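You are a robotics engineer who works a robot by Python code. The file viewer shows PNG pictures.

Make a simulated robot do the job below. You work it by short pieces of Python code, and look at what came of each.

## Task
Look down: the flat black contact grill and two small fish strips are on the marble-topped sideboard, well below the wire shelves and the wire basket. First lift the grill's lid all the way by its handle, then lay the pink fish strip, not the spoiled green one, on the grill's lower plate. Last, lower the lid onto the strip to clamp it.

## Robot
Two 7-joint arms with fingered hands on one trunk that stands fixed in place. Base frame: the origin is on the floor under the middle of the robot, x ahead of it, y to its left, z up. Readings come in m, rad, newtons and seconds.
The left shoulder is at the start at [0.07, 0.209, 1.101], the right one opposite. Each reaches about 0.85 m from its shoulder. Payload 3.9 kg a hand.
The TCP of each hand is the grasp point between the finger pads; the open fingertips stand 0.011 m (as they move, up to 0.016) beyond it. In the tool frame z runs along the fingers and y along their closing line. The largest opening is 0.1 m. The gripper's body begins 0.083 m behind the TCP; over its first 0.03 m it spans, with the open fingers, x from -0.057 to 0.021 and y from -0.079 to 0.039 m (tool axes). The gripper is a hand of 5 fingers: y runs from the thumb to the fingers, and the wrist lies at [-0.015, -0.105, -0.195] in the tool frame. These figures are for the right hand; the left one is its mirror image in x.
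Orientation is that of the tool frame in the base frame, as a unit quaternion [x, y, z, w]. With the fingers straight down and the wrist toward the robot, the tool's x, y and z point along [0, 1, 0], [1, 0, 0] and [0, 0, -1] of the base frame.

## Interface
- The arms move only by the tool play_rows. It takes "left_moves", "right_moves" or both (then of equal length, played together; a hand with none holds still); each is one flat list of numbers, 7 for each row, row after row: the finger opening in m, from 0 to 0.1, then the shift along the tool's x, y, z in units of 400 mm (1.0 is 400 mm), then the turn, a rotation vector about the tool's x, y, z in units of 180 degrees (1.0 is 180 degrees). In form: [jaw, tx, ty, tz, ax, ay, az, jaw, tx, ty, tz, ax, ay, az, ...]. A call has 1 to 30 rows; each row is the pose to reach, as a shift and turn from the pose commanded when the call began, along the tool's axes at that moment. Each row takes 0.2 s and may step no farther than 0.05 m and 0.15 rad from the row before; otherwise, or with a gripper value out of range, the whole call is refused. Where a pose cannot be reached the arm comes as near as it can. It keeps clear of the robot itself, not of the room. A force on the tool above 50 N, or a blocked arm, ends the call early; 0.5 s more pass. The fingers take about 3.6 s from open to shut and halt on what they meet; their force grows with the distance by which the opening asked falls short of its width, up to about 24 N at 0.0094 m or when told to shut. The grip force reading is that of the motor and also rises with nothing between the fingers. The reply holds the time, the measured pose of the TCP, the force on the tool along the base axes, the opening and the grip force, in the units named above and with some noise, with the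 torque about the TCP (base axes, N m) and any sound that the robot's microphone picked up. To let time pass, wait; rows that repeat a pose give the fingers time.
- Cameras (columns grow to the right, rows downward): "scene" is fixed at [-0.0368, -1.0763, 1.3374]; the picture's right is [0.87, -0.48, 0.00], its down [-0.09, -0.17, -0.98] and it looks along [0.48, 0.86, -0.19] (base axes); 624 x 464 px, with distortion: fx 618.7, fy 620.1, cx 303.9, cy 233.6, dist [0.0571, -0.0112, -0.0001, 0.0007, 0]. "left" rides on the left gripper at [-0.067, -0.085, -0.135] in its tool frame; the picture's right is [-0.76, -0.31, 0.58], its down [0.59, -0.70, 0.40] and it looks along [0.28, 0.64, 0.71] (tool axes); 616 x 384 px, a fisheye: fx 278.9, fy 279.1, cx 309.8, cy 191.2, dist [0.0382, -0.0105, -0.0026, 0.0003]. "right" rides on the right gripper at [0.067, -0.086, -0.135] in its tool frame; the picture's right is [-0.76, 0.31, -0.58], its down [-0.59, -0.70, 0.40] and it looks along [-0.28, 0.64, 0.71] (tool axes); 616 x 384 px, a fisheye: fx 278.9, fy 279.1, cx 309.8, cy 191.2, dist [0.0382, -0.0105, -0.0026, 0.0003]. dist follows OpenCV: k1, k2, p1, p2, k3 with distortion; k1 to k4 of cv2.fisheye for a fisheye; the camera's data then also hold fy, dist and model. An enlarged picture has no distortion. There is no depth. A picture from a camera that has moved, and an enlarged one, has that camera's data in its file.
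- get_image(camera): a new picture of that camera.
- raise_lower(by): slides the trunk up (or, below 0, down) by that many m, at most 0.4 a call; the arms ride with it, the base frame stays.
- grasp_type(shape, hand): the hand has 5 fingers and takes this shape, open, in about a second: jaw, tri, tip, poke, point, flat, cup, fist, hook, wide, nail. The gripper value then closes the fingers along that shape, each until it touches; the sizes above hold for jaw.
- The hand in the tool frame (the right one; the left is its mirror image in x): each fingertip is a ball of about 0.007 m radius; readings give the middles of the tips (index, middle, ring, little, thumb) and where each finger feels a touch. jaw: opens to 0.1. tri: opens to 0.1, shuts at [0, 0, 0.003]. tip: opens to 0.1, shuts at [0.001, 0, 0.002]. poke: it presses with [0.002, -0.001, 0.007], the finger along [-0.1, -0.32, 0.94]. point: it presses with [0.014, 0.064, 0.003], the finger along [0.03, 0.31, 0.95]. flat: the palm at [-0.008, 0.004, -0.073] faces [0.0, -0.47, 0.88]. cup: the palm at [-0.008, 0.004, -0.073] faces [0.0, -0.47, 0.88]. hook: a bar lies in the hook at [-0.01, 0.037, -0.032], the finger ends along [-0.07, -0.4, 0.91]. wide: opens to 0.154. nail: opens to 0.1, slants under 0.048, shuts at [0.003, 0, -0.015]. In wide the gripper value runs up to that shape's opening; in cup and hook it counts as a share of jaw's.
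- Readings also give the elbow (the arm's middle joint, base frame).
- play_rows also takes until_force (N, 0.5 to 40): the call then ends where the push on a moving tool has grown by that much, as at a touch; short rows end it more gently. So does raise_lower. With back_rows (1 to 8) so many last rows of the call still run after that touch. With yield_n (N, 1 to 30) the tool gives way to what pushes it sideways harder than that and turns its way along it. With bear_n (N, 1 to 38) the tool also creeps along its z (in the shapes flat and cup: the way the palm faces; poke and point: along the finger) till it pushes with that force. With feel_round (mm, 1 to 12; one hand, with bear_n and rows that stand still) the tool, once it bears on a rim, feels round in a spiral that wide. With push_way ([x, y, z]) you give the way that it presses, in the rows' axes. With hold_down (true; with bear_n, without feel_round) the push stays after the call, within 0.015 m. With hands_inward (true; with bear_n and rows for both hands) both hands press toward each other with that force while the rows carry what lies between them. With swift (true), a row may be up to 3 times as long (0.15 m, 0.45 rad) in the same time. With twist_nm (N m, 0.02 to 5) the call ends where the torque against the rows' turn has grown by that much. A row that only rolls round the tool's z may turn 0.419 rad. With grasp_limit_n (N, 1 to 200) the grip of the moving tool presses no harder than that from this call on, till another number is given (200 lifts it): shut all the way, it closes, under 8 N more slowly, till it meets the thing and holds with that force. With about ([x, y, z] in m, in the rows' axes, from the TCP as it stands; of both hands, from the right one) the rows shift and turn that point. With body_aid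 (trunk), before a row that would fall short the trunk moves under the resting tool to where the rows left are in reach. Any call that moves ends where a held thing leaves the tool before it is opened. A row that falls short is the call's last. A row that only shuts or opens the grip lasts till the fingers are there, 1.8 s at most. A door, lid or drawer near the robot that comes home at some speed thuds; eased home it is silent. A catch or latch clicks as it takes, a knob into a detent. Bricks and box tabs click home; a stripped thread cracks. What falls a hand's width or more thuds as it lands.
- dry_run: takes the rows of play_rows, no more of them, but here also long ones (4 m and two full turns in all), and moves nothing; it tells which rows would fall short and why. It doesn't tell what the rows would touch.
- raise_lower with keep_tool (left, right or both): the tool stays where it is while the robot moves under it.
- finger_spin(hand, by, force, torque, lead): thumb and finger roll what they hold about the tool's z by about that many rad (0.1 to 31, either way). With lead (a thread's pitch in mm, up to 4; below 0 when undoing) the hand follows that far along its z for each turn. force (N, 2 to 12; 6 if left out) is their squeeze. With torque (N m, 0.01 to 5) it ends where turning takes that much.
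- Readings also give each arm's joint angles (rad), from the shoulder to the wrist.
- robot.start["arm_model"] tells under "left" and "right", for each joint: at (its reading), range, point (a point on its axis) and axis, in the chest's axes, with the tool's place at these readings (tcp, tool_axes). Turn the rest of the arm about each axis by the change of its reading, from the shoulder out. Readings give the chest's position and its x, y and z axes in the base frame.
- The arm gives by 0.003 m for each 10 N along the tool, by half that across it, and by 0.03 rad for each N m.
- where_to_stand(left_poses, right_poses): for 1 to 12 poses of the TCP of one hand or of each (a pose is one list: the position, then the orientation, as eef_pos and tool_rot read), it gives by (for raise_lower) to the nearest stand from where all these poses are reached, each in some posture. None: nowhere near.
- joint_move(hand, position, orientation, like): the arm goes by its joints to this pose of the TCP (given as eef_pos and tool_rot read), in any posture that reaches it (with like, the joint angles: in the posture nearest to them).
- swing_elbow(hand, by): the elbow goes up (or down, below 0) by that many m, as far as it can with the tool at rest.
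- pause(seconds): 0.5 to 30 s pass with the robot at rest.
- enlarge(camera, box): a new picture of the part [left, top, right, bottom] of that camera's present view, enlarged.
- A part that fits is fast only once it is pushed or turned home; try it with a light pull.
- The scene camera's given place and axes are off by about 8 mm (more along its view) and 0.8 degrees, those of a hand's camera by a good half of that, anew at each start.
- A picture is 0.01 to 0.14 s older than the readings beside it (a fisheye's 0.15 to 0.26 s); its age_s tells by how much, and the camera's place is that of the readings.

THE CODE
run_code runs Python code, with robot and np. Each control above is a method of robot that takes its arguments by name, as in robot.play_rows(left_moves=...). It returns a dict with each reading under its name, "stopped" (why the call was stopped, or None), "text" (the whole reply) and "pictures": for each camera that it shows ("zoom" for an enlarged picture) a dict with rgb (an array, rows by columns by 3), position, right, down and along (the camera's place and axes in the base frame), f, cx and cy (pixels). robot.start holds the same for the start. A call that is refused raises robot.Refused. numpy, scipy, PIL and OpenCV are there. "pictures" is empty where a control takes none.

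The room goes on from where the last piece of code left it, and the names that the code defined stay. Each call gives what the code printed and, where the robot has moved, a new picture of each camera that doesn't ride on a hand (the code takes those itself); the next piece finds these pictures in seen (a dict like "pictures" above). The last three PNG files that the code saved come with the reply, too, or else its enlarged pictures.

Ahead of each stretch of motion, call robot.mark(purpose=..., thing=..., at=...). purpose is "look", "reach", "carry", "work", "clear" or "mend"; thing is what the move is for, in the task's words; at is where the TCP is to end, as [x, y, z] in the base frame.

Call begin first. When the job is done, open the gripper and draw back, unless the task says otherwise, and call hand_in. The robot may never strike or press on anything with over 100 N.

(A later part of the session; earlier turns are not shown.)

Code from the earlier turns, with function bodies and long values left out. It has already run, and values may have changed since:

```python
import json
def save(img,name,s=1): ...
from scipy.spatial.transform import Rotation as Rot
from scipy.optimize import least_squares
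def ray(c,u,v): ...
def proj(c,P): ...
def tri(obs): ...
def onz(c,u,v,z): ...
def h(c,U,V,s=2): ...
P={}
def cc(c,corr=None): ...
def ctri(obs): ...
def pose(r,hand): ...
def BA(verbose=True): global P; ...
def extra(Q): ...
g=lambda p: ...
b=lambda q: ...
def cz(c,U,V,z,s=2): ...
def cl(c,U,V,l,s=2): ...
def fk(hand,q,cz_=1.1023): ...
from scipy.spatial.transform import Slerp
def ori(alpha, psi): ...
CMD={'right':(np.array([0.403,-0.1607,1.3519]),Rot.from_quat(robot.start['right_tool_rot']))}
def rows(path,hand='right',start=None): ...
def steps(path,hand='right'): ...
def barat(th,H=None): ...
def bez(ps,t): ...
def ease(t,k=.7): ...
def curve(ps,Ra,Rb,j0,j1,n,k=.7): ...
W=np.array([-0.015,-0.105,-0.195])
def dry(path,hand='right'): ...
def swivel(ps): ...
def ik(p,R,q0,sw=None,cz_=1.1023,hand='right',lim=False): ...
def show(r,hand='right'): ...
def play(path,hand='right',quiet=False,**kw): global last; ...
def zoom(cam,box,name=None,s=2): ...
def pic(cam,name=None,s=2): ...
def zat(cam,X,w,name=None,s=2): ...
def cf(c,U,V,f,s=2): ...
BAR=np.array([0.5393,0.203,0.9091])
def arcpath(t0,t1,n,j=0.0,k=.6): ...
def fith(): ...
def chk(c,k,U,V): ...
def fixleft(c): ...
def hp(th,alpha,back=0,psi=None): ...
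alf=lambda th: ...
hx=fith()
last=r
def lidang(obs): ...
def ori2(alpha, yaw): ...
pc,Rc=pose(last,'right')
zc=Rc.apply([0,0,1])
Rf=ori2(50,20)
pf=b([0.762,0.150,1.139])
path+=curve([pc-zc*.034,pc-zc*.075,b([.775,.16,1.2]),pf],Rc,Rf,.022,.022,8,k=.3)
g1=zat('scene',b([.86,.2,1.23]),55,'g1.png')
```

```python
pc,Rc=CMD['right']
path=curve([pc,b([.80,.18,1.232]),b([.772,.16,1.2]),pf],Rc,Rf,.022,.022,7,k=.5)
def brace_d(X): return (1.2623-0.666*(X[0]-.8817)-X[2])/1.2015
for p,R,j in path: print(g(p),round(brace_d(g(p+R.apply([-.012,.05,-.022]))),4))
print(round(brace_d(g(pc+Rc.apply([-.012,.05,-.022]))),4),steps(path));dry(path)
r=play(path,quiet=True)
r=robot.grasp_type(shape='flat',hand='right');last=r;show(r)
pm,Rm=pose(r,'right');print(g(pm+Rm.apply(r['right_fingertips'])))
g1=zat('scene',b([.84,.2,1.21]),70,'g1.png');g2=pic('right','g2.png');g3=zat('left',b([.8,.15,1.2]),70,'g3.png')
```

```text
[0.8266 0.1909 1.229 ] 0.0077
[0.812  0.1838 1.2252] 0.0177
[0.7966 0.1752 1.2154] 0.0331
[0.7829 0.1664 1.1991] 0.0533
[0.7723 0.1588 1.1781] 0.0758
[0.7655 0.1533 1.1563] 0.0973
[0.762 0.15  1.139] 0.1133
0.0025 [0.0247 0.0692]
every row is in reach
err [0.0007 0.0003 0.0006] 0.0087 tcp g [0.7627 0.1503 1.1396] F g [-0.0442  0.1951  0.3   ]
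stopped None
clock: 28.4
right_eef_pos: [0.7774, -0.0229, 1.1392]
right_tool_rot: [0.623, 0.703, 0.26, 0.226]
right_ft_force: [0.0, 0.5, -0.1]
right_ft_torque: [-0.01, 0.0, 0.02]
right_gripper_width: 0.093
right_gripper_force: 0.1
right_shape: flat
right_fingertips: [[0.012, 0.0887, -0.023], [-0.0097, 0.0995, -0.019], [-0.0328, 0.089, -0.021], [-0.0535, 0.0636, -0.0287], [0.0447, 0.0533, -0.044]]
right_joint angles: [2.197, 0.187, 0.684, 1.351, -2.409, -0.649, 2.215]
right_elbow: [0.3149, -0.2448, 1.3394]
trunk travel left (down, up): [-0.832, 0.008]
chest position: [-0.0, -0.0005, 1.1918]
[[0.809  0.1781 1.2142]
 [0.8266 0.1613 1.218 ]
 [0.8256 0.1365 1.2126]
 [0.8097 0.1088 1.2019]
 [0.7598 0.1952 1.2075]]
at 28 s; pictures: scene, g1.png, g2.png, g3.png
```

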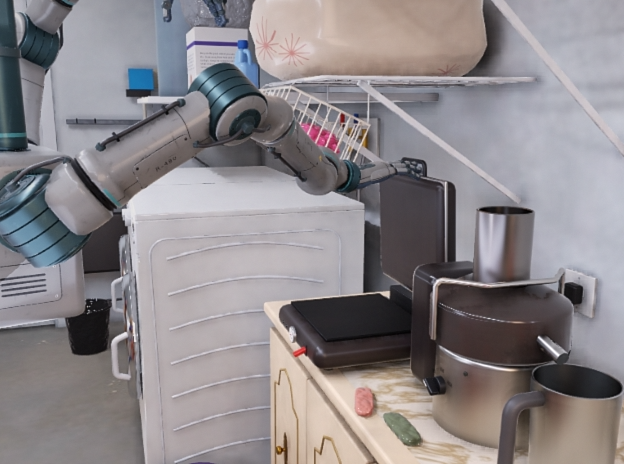

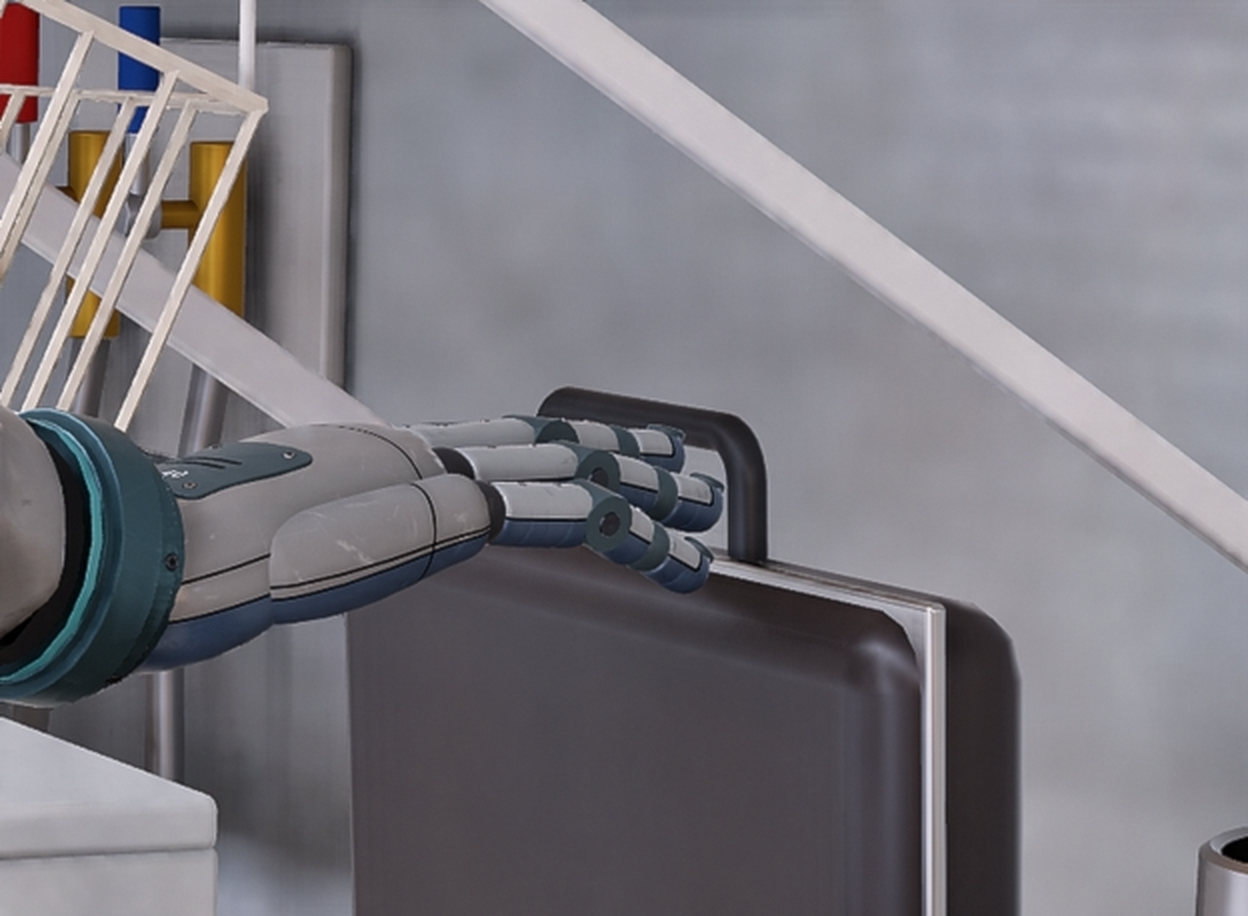

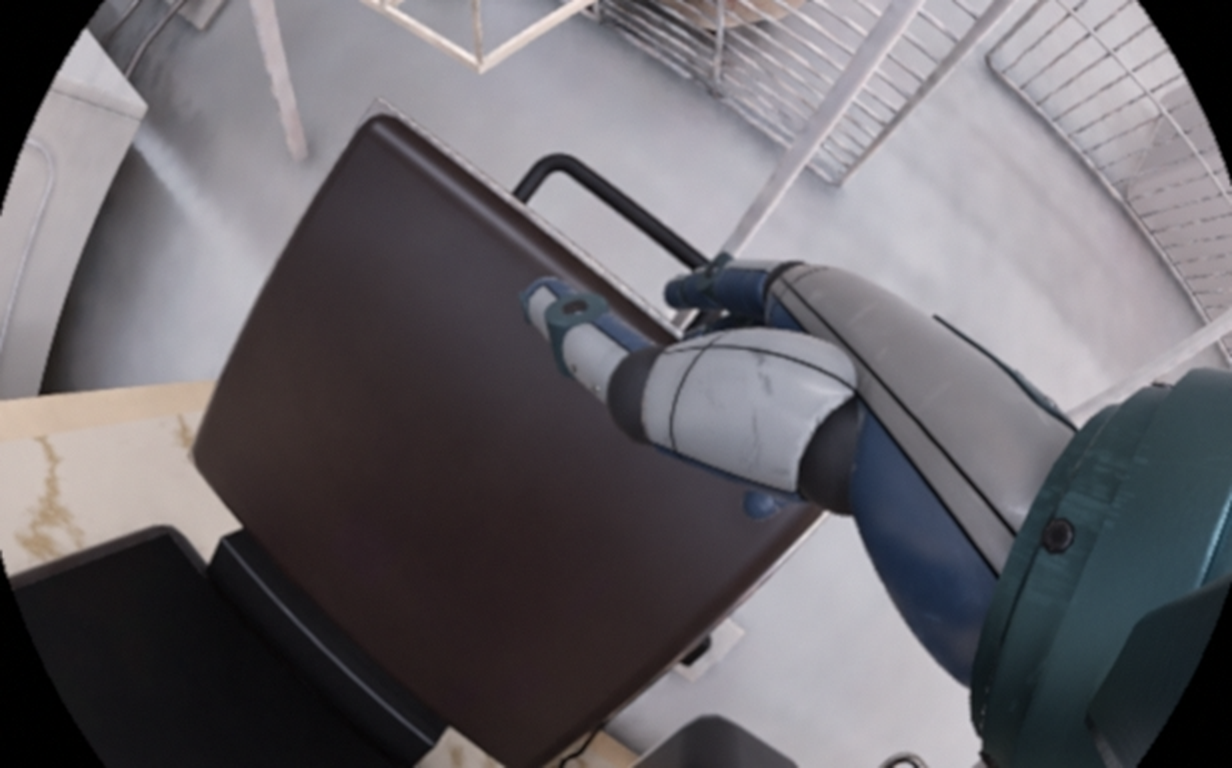

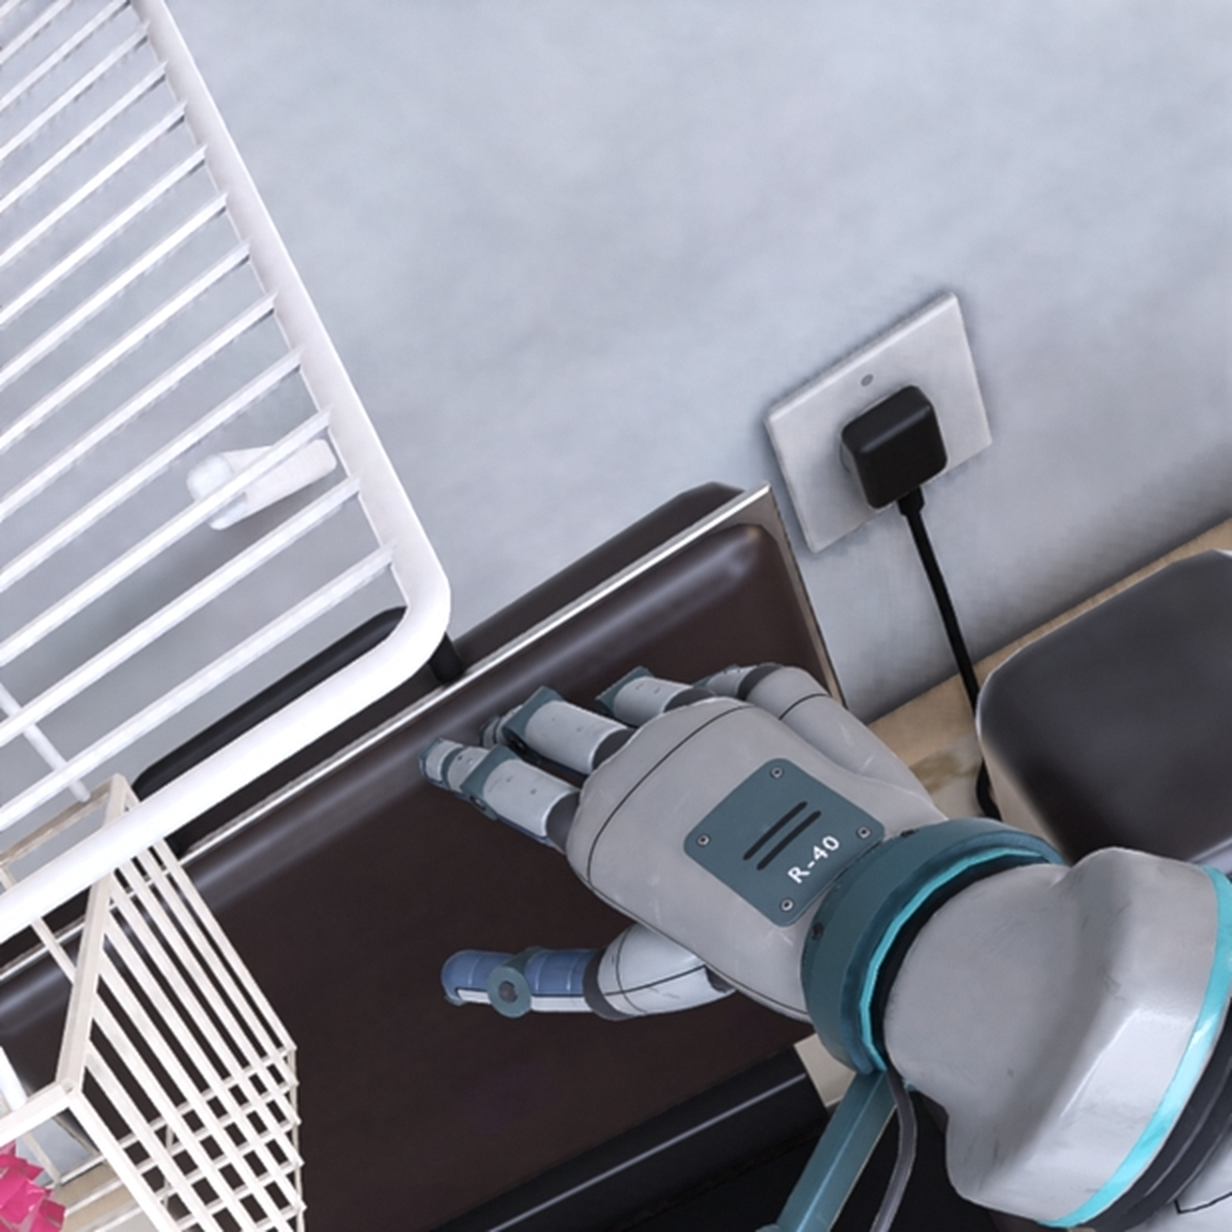

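```python
TIP=np.array([-0.0097,0.0995,-0.019])
print('tip seen',g(cl(g1,659,451,.1613)),'bar seen',g(cl(g1,700,425,.182)),g(cf(g1,700,425,.853)))
HINGE=np.array([0.860,0.178,0.8995]);BAR[1]=0.178
print(barat(87))
def pushp(th,R,gap=0.012,lat=.178):
    t=np.radians(th+1.7);X=barat(th)-gap*np.array([np.sin(t),0,np.cos(t)*.5]);X[1]=lat
    return b(X)-R.apply(TIP),R,0.1
R2=ori2(49,22.5)
pc,Rc=CMD['right'];sl=Slerp([0,1],Rot.concatenate([Rc,R2]))
def pushpath(t1): return [pushp(86,sl(.3))]+[pushp(th,sl(min(1,.4+i*.2))) for i,th in enumerate(np.linspace(87.5,t1,9))]
for t1 in (101,102,103,103.5,104): print(t1,end=' ');dry(pushpath(t1))
for p,R,j in pushpath(103): print(g(p+R.apply(TIP)),g(p+R.apply([.075,-.086,-.14])),g(p+R.apply([.0447,.0533,-.044])))
```

```text
tip seen [0.8279 0.1613 1.2168] bar seen [0.8496 0.182  1.2209] [0.853  0.1885 1.2203]
[0.8528 0.178  1.2203]
101 every row is in reach
102 every row is in reach
103 every row is in reach
103.5 every row is in reach
104 every row is in reach
[0.8352 0.178  1.2198] [0.5997 0.1794 1.1922] [0.7679 0.2107 1.209 ]
[0.8436 0.178  1.2202] [0.6082 0.1783 1.1922] [0.7761 0.2104 1.2093]
[0.8545 0.178  1.2204] [0.6191 0.1763 1.1916] [0.7867 0.2098 1.2093]
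[0.8653 0.178  1.2202] [0.6301 0.1743 1.1906] [0.7974 0.2092 1.2089]
[0.8762 0.178  1.2196] [0.6411 0.1723 1.1893] [0.808  0.2086 1.2082]
[0.887  0.178  1.2187] [0.6519 0.1723 1.1883] [0.8188 0.2086 1.2073]
[0.8978 0.178  1.2174] [0.6627 0.1723 1.187 ] [0.8296 0.2086 1.206 ]
[0.9086 0.178  1.2157] [0.6735 0.1723 1.1854] [0.8404 0.2086 1.2043]
[0.9193 0.178  1.2137] [0.6842 0.1723 1.1833] [0.8511 0.2086 1.2023]
[0.9299 0.178  1.2113] [0.6948 0.1723 1.181 ] [0.8617 0.2086 1.1999]
at 28 s; pictures: scene
```

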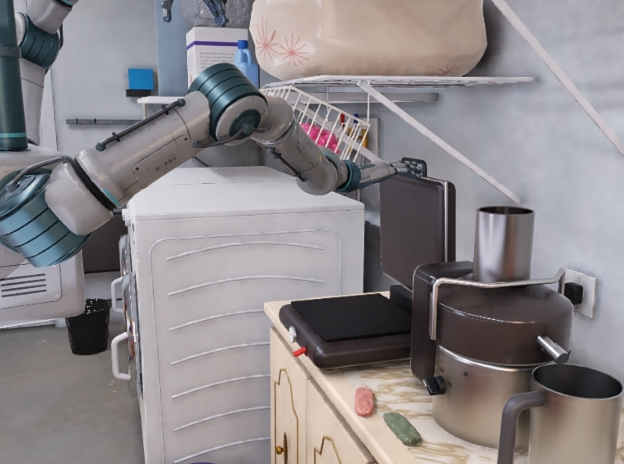

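```python
path=pushpath(103)
robot.mark(purpose='work',thing="grill's lid, by its handle, all the way open",at=[float(v) for v in path[-1][0]])
r=play(path,until_force=7)
pm,Rm=pose(r,'right');print(g(pm+Rm.apply(r['right_fingertips'])))
g1=zat('scene',b([.90,.2,1.19]),70,'g1.png');g2=pic('right','g2.png')
```

```text
err [0.0001 0.0006 0.008 ] 0.0277 tcp g [0.8684 0.1636 1.1397] F g [-1.0545  0.5814  3.7   ]
stopped stopped in row 10 (right hand): the force on the tool changed by as much as was asked; the commanded pose now lies on the row's line, as far along as the tool got
clock: 34.0
right_eef_pos: [0.8831, -0.0323, 1.1397]
right_tool_rot: [0.603, 0.71, 0.277, 0.234]
right_ft_force: [-0.9, 0.8, 3.7]
right_ft_torque: [0.03, -0.19, -0.01]
right_gripper_width: 0.093
right_gripper_force: 0.0
right_shape: flat
right_fingertips: [[0.012, 0.0916, -0.0274], [-0.0109, 0.0984, -0.019], [-0.0333, 0.0927, -0.0264], [-0.0553, 0.0726, -0.0382], [0.041, 0.0562, -0.0455]]
right_touch: [-, [-0.0122, 0.0967, -0.0212], -, -, -]
right_joint angles: [1.81, -0.077, 0.583, 0.447, -1.792, -0.176, 1.354]
right_elbow: [0.3533, -0.1712, 1.235]
right joints allow a turn about the tool's z of: [0.349, 0.0]
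trunk travel left (down, up): [-0.833, 0.007]
chest position: [-0.0014, 0.0004, 1.1903]
stopped in row 10 (right hand): the force on the tool changed by as much as was asked; the commanded pose now lies on the row's line, as far along as the tool got
[[0.9093 0.193  1.2218]
 [0.9278 0.1758 1.2202]
 [0.9278 0.1516 1.2218]
 [0.9149 0.1226 1.2168]
 [0.8629 0.2054 1.2113]]
at 34 s; pictures: scene, g1.png, g2.png
```

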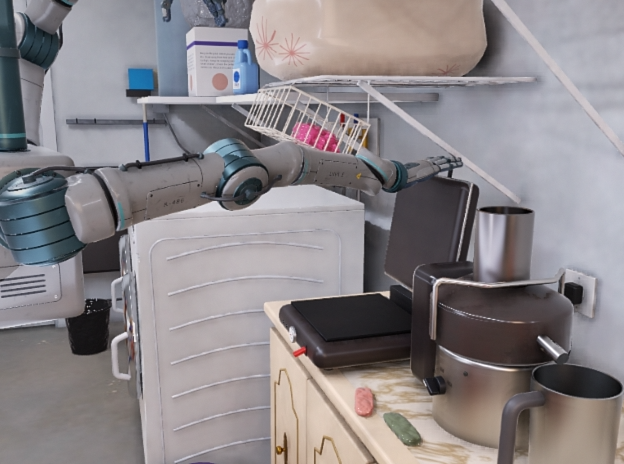

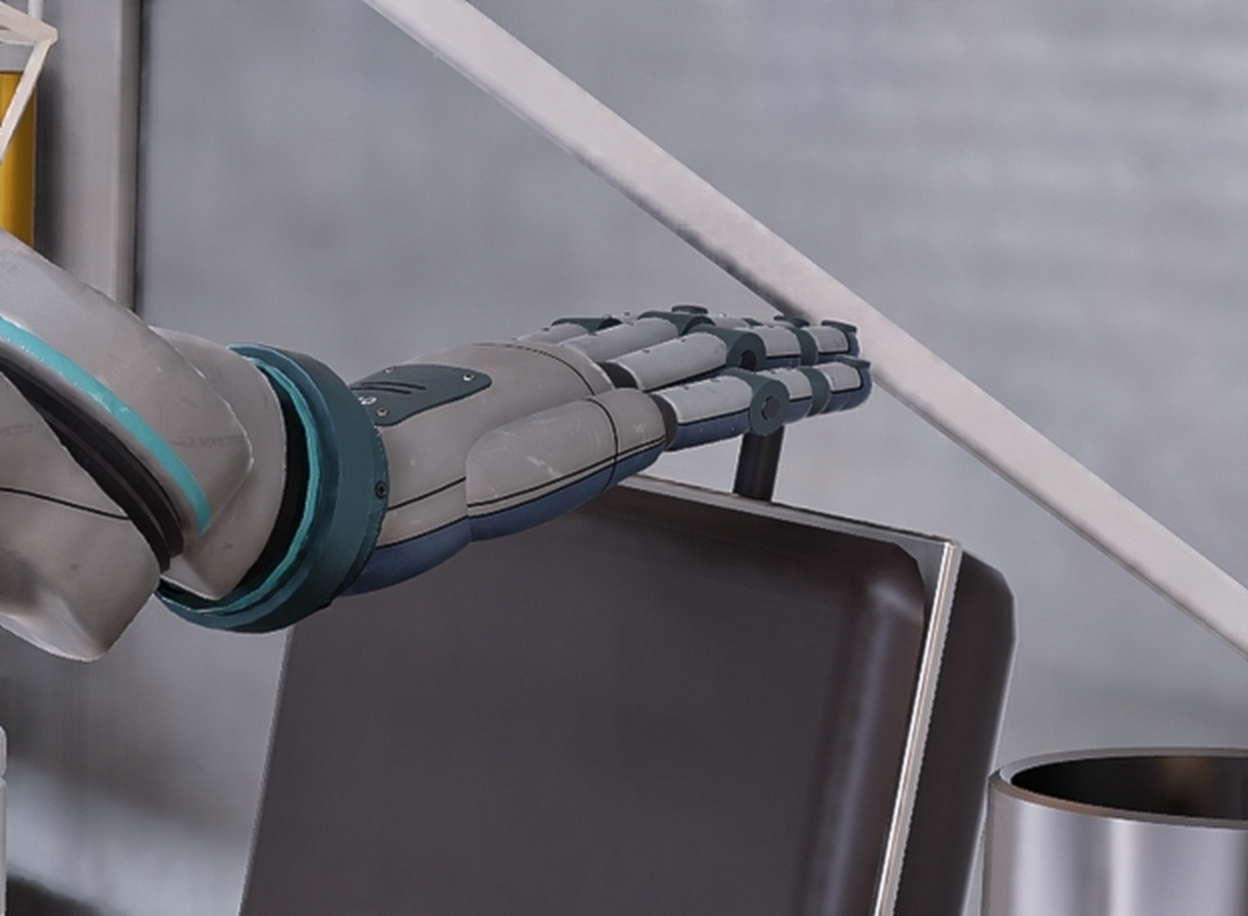

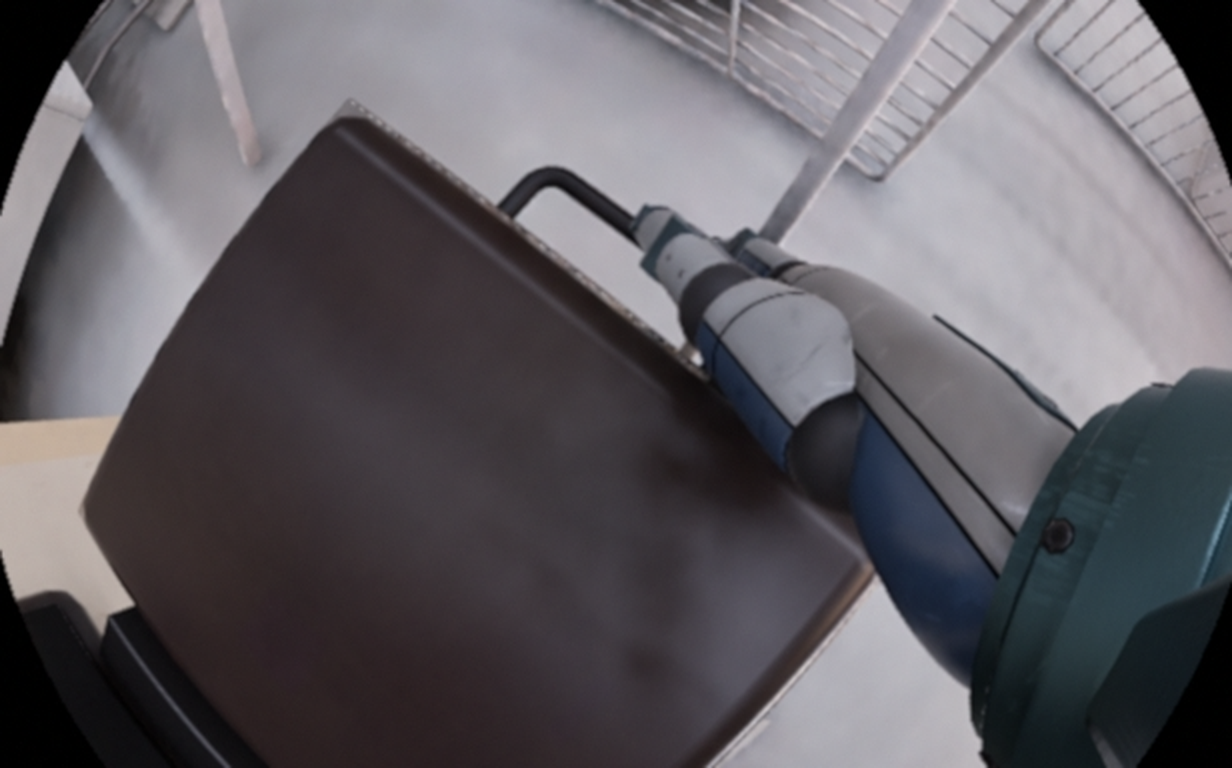

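```python
th,e=lidang({'rimFR':[h(g1,955,542)],'hrootR':[h(g1,753,495)]});print(th,e,barat(th),brace_d(barat(th)))
print(lidang({'rimFL':[h(g2,350,98)]}))
print(brace_d(np.array([.9278,0,1.2202])))
k1=zat('scene',b([.925,.18,1.21]),28,'k1.png');k2=zat('left',b([.92,.18,1.21]),28,'k2.png');k3=zoom('scene',[260,255,440,390],'k3.png')
```

```text
99.07008827189007 [ 0.3 -0.3 -0.3  0.1] [0.92   0.178  1.2147] 0.018386677884288865
(np.float64(98.50722957922697), array([-0.3,  0.3]))
0.009485975863504047
at 34 s; pictures: k1.png, k2.png, k3.png
```

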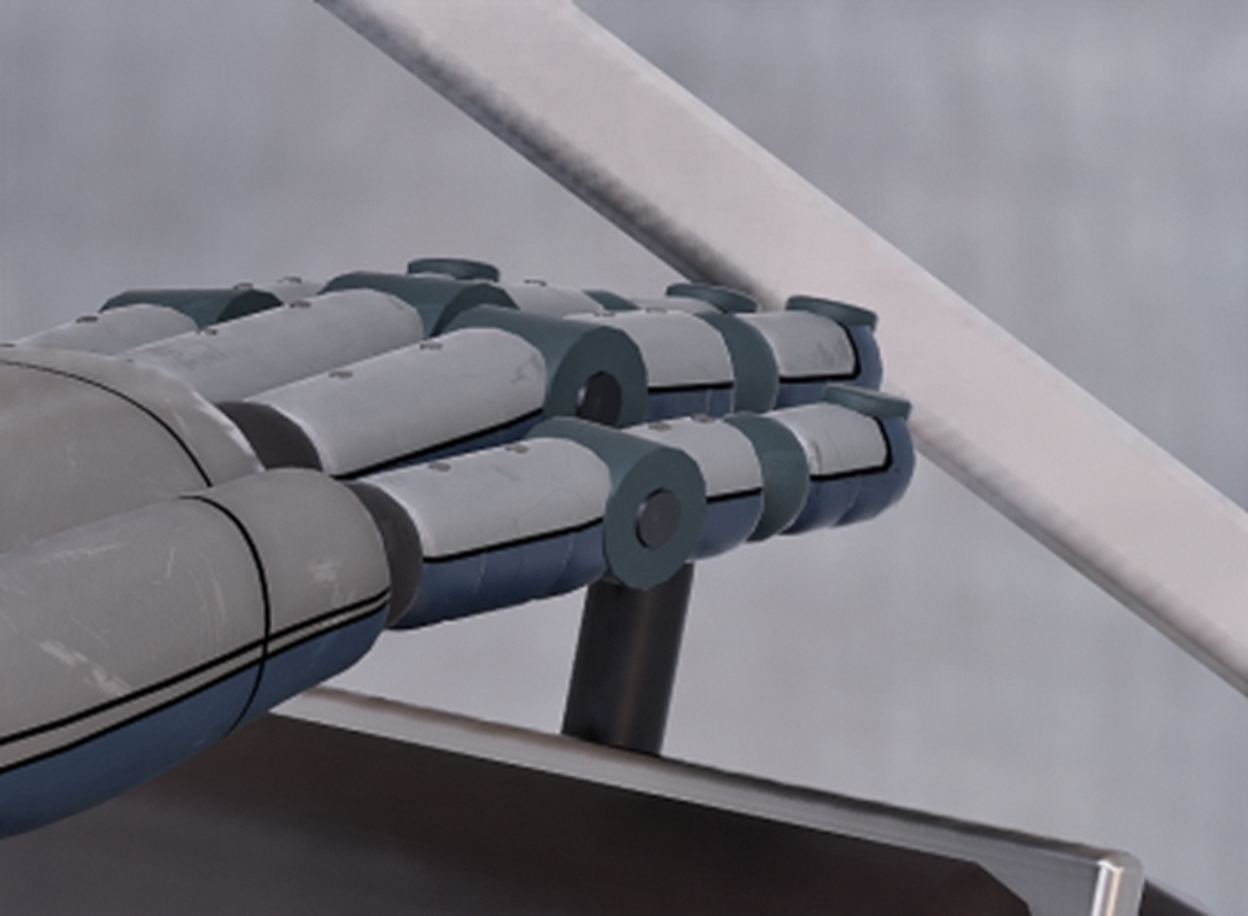

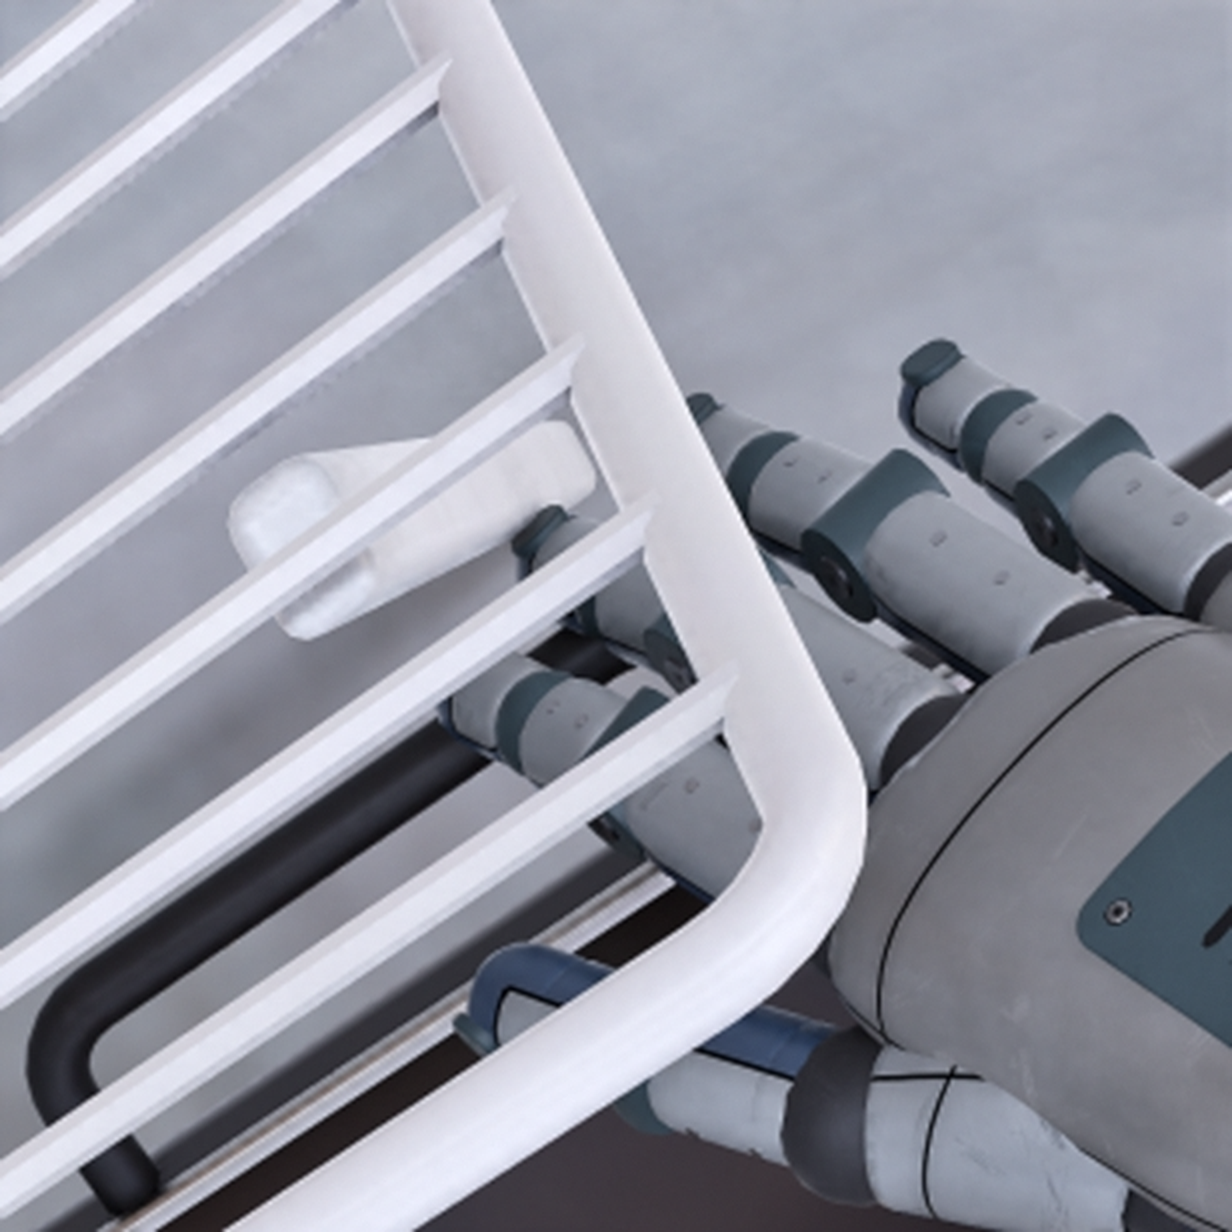

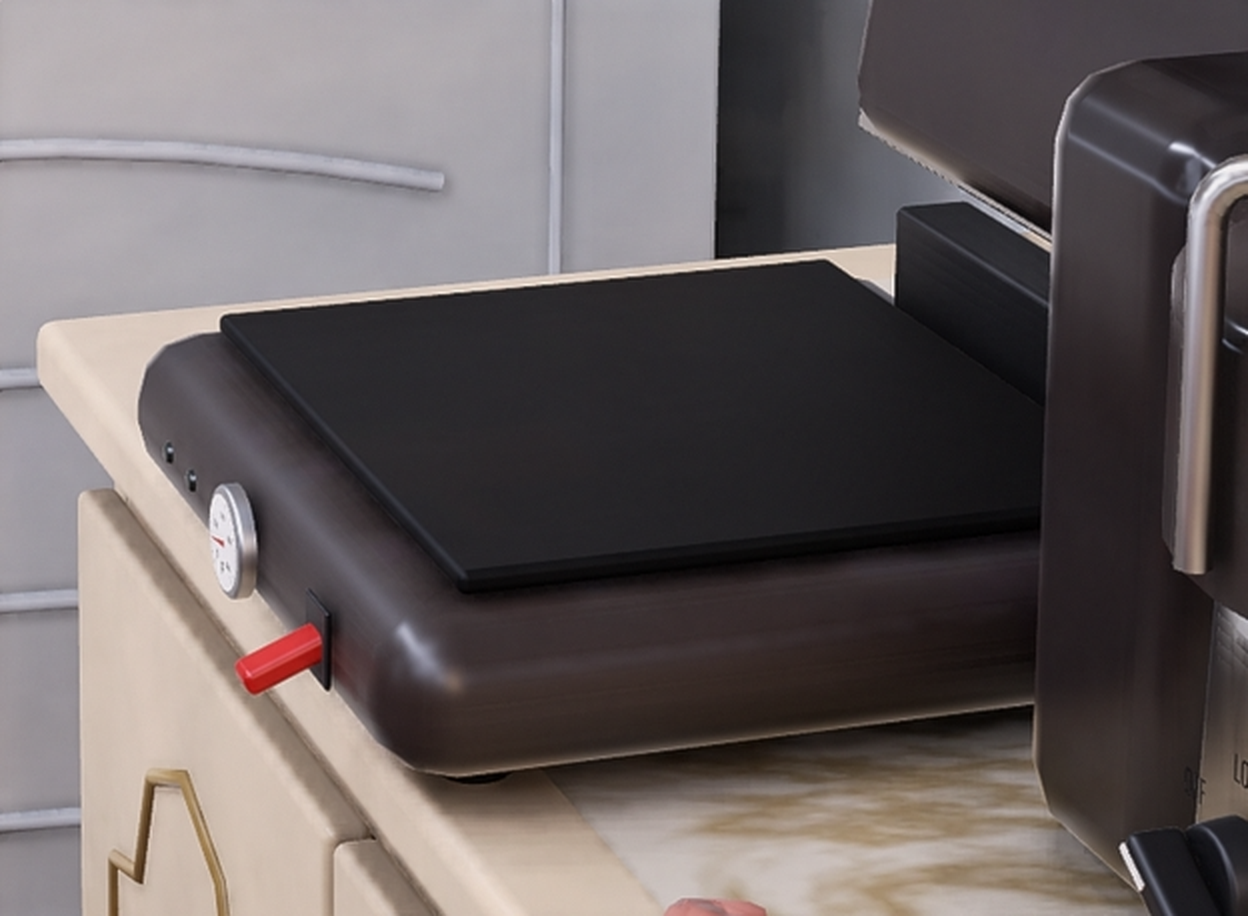

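```python
for n,U,V,l in [('index',453,268,.193),('middle',710,297,.1758),('ring',832,312,.1516),('little',868,403,.1226)]:
    X=g(cl(k1,U,V,l));print(n,X,round(brace_d(X),4))
print([g(cl(k1,U,V,.186)) for U,V in [(500,140),(680,272),(1000,520)]])
print([g(cl(k1,U,V,.174)) for U,V in [(500,108),(1000,500)]])
for c,U,V in [(k2,590,440),(k2,540,525),(k2,930,362)]: print(g(cz(c,U,V,1.228)))
print(g(Rm.as_matrix().T),g(R2.as_matrix().T))
```

```text
index [0.9117 0.193  1.2297] 0.0105
middle [0.9309 0.1758 1.2276] 0.0016
ring [0.9302 0.1516 1.228 ] 0.0016
little [0.9172 0.1226 1.2219] 0.014
[array([0.9124, 0.186 , 1.2429]), array([0.9334, 0.186 , 1.2293]), array([0.9714, 0.186 , 1.2032])]
[array([0.9054, 0.174 , 1.247 ]), array([0.9639, 0.174 , 1.2066])]
[0.9379 0.1662 1.228 ]
[0.928 0.177 1.228]
[0.9059 0.1235 1.228 ]
[[-0.3765  0.9264  0.0018]
 [ 0.683   0.2763  0.6761]
 [ 0.6258  0.2558 -0.7368]] [[-0.3827  0.9239  0.    ]
 [ 0.6973  0.2888  0.6561]
 [ 0.6061  0.2511 -0.7547]]
at 34 s; pictures: none, as the robot has not moved
```

```python
print(g(CMD['right'][0]))
# where is the commanded pose? a dry run of a null row tells
t=robot.dry_run(right_moves=[0.1,0,0,0,0,0,0])['text'];print(t)
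tips=np.array(json.loads(t.split('(base frame): ')[1].split('\n')[0]));print(g(tips))
```

```text
[0.8684 0.1636 1.1397]
every row is in reach
right fingertips at the last pose, as now bent (base frame): [[0.929, -0.012, 1.219], [0.944, -0.033, 1.217], [0.938, -0.057, 1.218], [0.918, -0.082, 1.213], [0.886, 0.01, 1.208]]
[[0.9087 0.1935 1.219 ]
 [0.928  0.1763 1.217 ]
 [0.9274 0.1516 1.218 ]
 [0.9134 0.1228 1.213 ]
 [0.8619 0.2055 1.208 ]]
at 34 s; pictures: scene
```

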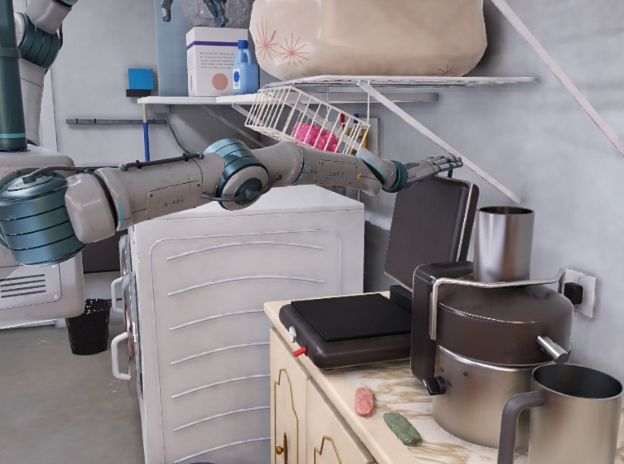

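```python
def sync():
    def tp(row):
        t=robot.dry_run(right_moves=[0.1]+row+[0,0,0])['text'];return np.array(json.loads(t.split('(base frame): ')[1].split('\n')[0]))
    t0=tp([0,0,0]);ax=[(tp(list(map(float,e)))-t0).mean(0)/.4 for e in np.eye(3)]
    R=Rot.from_matrix(np.array(ax).T);p=(t0-R.apply(last['right_fingertips'])).mean(0)
    pm,Rm=pose(last,'right');print('sync',g(p-pm),(Rm.inv()*R).as_rotvec())
    CMD['right']=(p,R);return p,R
hookpose=(pm.copy(),Rm)
pc,Rc=sync()
path=[(pc+b(d),Rc,.1) for d in ([0,-.004,.0015],[-.001,-.011,.002],[-.003,-.019,.001],[-.005,-.024,-.002],[-.006,-.025,-.007])]
dry(path)
r=play(path)
pm,Rm=pose(r,'right');print(g(pm+Rm.apply(r['right_fingertips'])))
k1=zat('scene',b([.925,.18,1.21]),28,'k1.png');k2=zat('left',b([.92,.18,1.21]),28,'k2.png')
```

```text
sync [-0.0014 -0.0001 -0.003 ] [ 0.0101  0.     -0.0003]
every row is in reach
err [-0.0002 -0.0006  0.0009] 0.0025 tcp g [0.8608 0.1379 1.1306] F g [-0.2263 -0.3589  0.2   ]
stopped None
clock: 35.7
right_eef_pos: [0.87, -0.0557, 1.1306]
right_tool_rot: [0.604, 0.712, 0.274, 0.23]
right_ft_force: [-0.3, -0.3, 0.2]
right_ft_torque: [0.0, 0.01, 0.02]
right_gripper_width: 0.093
right_gripper_force: 0.2
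right_shape: flat
right_fingertips: [[0.012, 0.0916, -0.0274], [-0.0106, 0.1023, -0.0222], [-0.0333, 0.0927, -0.0264], [-0.0553, 0.0726, -0.0382], [0.041, 0.0562, -0.0455]]
right_joint angles: [1.88, 0.091, 0.749, 0.719, -2.358, -0.267, 1.787]
right_elbow: [0.353, -0.2171, 1.2574]
right joints allow a turn about the tool's z of: [0.698, -0.524]
trunk travel left (down, up): [-0.833, 0.007]
chest position: [0.0004, 0.0005, 1.1911]
[[0.9025 0.1675 1.2122]
 [0.9217 0.1509 1.2154]
 [0.921  0.1262 1.2121]
 [0.9082 0.0972 1.2073]
 [0.856  0.1799 1.2021]]
at 36 s; pictures: scene, k1.png, k2.png
```

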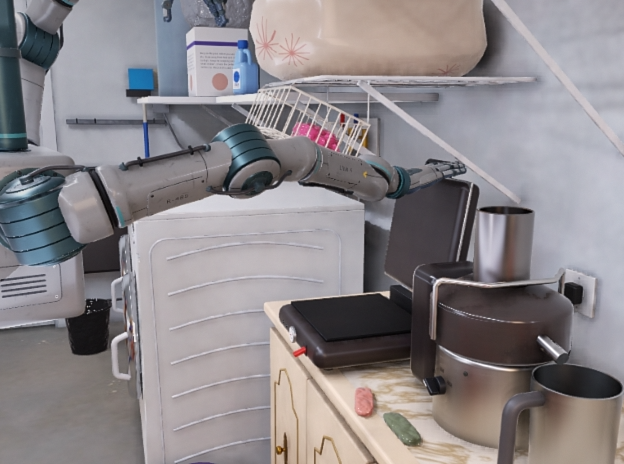

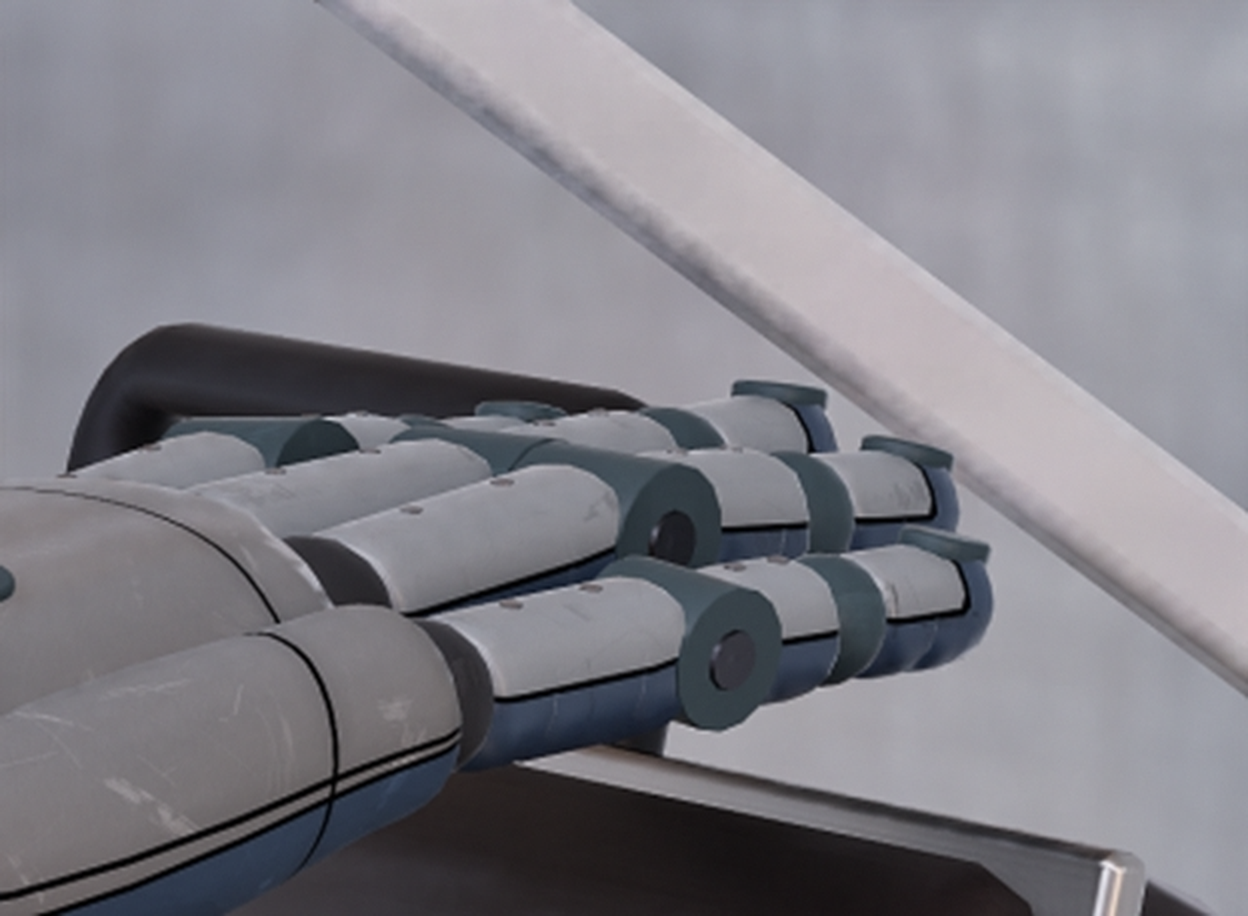

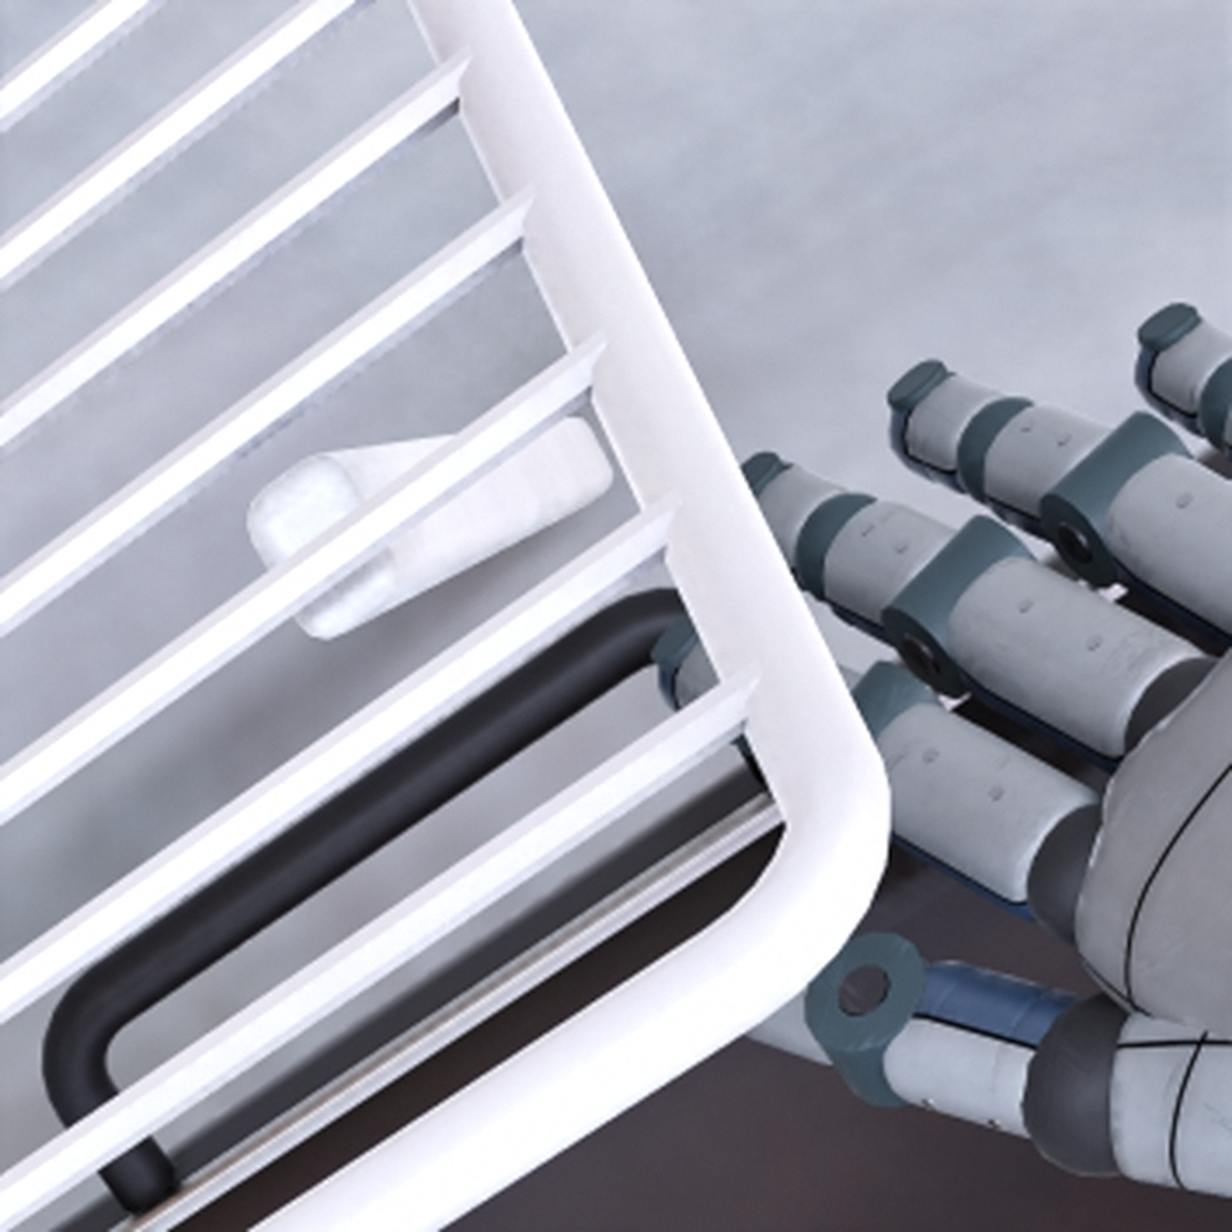

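```python
pc,Rc=CMD['right']
path=[(pc+b([d,0.0005,-0.001-d*.18]),Rc,.1) for d in np.arange(1,9)*.0025]
dry(path)
r=play(path,until_force=6)
pm,Rm=pose(r,'right');print(g(pm+Rm.apply(r['right_fingertips'])))
k1=zat('scene',b([.925,.18,1.21]),28,'k1.png');k2=zat('left',b([.92,.18,1.21]),28,'k2.png')
```

```text
every row is in reach
err [-0.0057 -0.      0.0049] 0.0185 tcp g [0.8753 0.139  1.13  ] F g [-7.1914 -2.6541 -0.3   ]
stopped stopped in row 7 (right hand): the force on the tool changed by as much as was asked; the commanded pose now lies on the row's line, as far along as the tool got
clock: 37.6
right_eef_pos: [0.8844, -0.0578, 1.13]
right_tool_rot: [0.6, 0.711, 0.28, 0.236]
right_ft_force: [-7.6, -1.0, -0.3]
right_ft_torque: [0.02, -0.62, 0.15]
right_gripper_width: 0.093
right_gripper_force: 0.0
right_shape: flat
right_fingertips: [[0.0122, 0.0906, -0.0253], [-0.0117, 0.103, -0.0224], [-0.0333, 0.0927, -0.0264], [-0.0553, 0.0726, -0.0382], [0.041, 0.0562, -0.0455]]
right_touch: [[0.0096, 0.0953, -0.0228], -, -, -, -]
right_joint angles: [1.808, -0.021, 0.583, 0.49, -2.084, -0.133, 1.599]
right_elbow: [0.3565, -0.1837, 1.237]
right joints allow a turn about the tool's z of: [0.524, -0.175]
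trunk travel left (down, up): [-0.832, 0.008]
chest position: [-0.0018, 0.0006, 1.1908]
stopped in row 7 (right hand): the force on the tool changed by as much as was asked; the commanded pose now lies on the row's line, as far along as the tool got
[[0.916  0.169  1.2103]
 [0.9353 0.1511 1.2166]
 [0.9341 0.1272 1.2125]
 [0.9215 0.0982 1.2074]
 [0.869  0.1807 1.2016]]
at 38 s; pictures: scene, k1.png, k2.png
```

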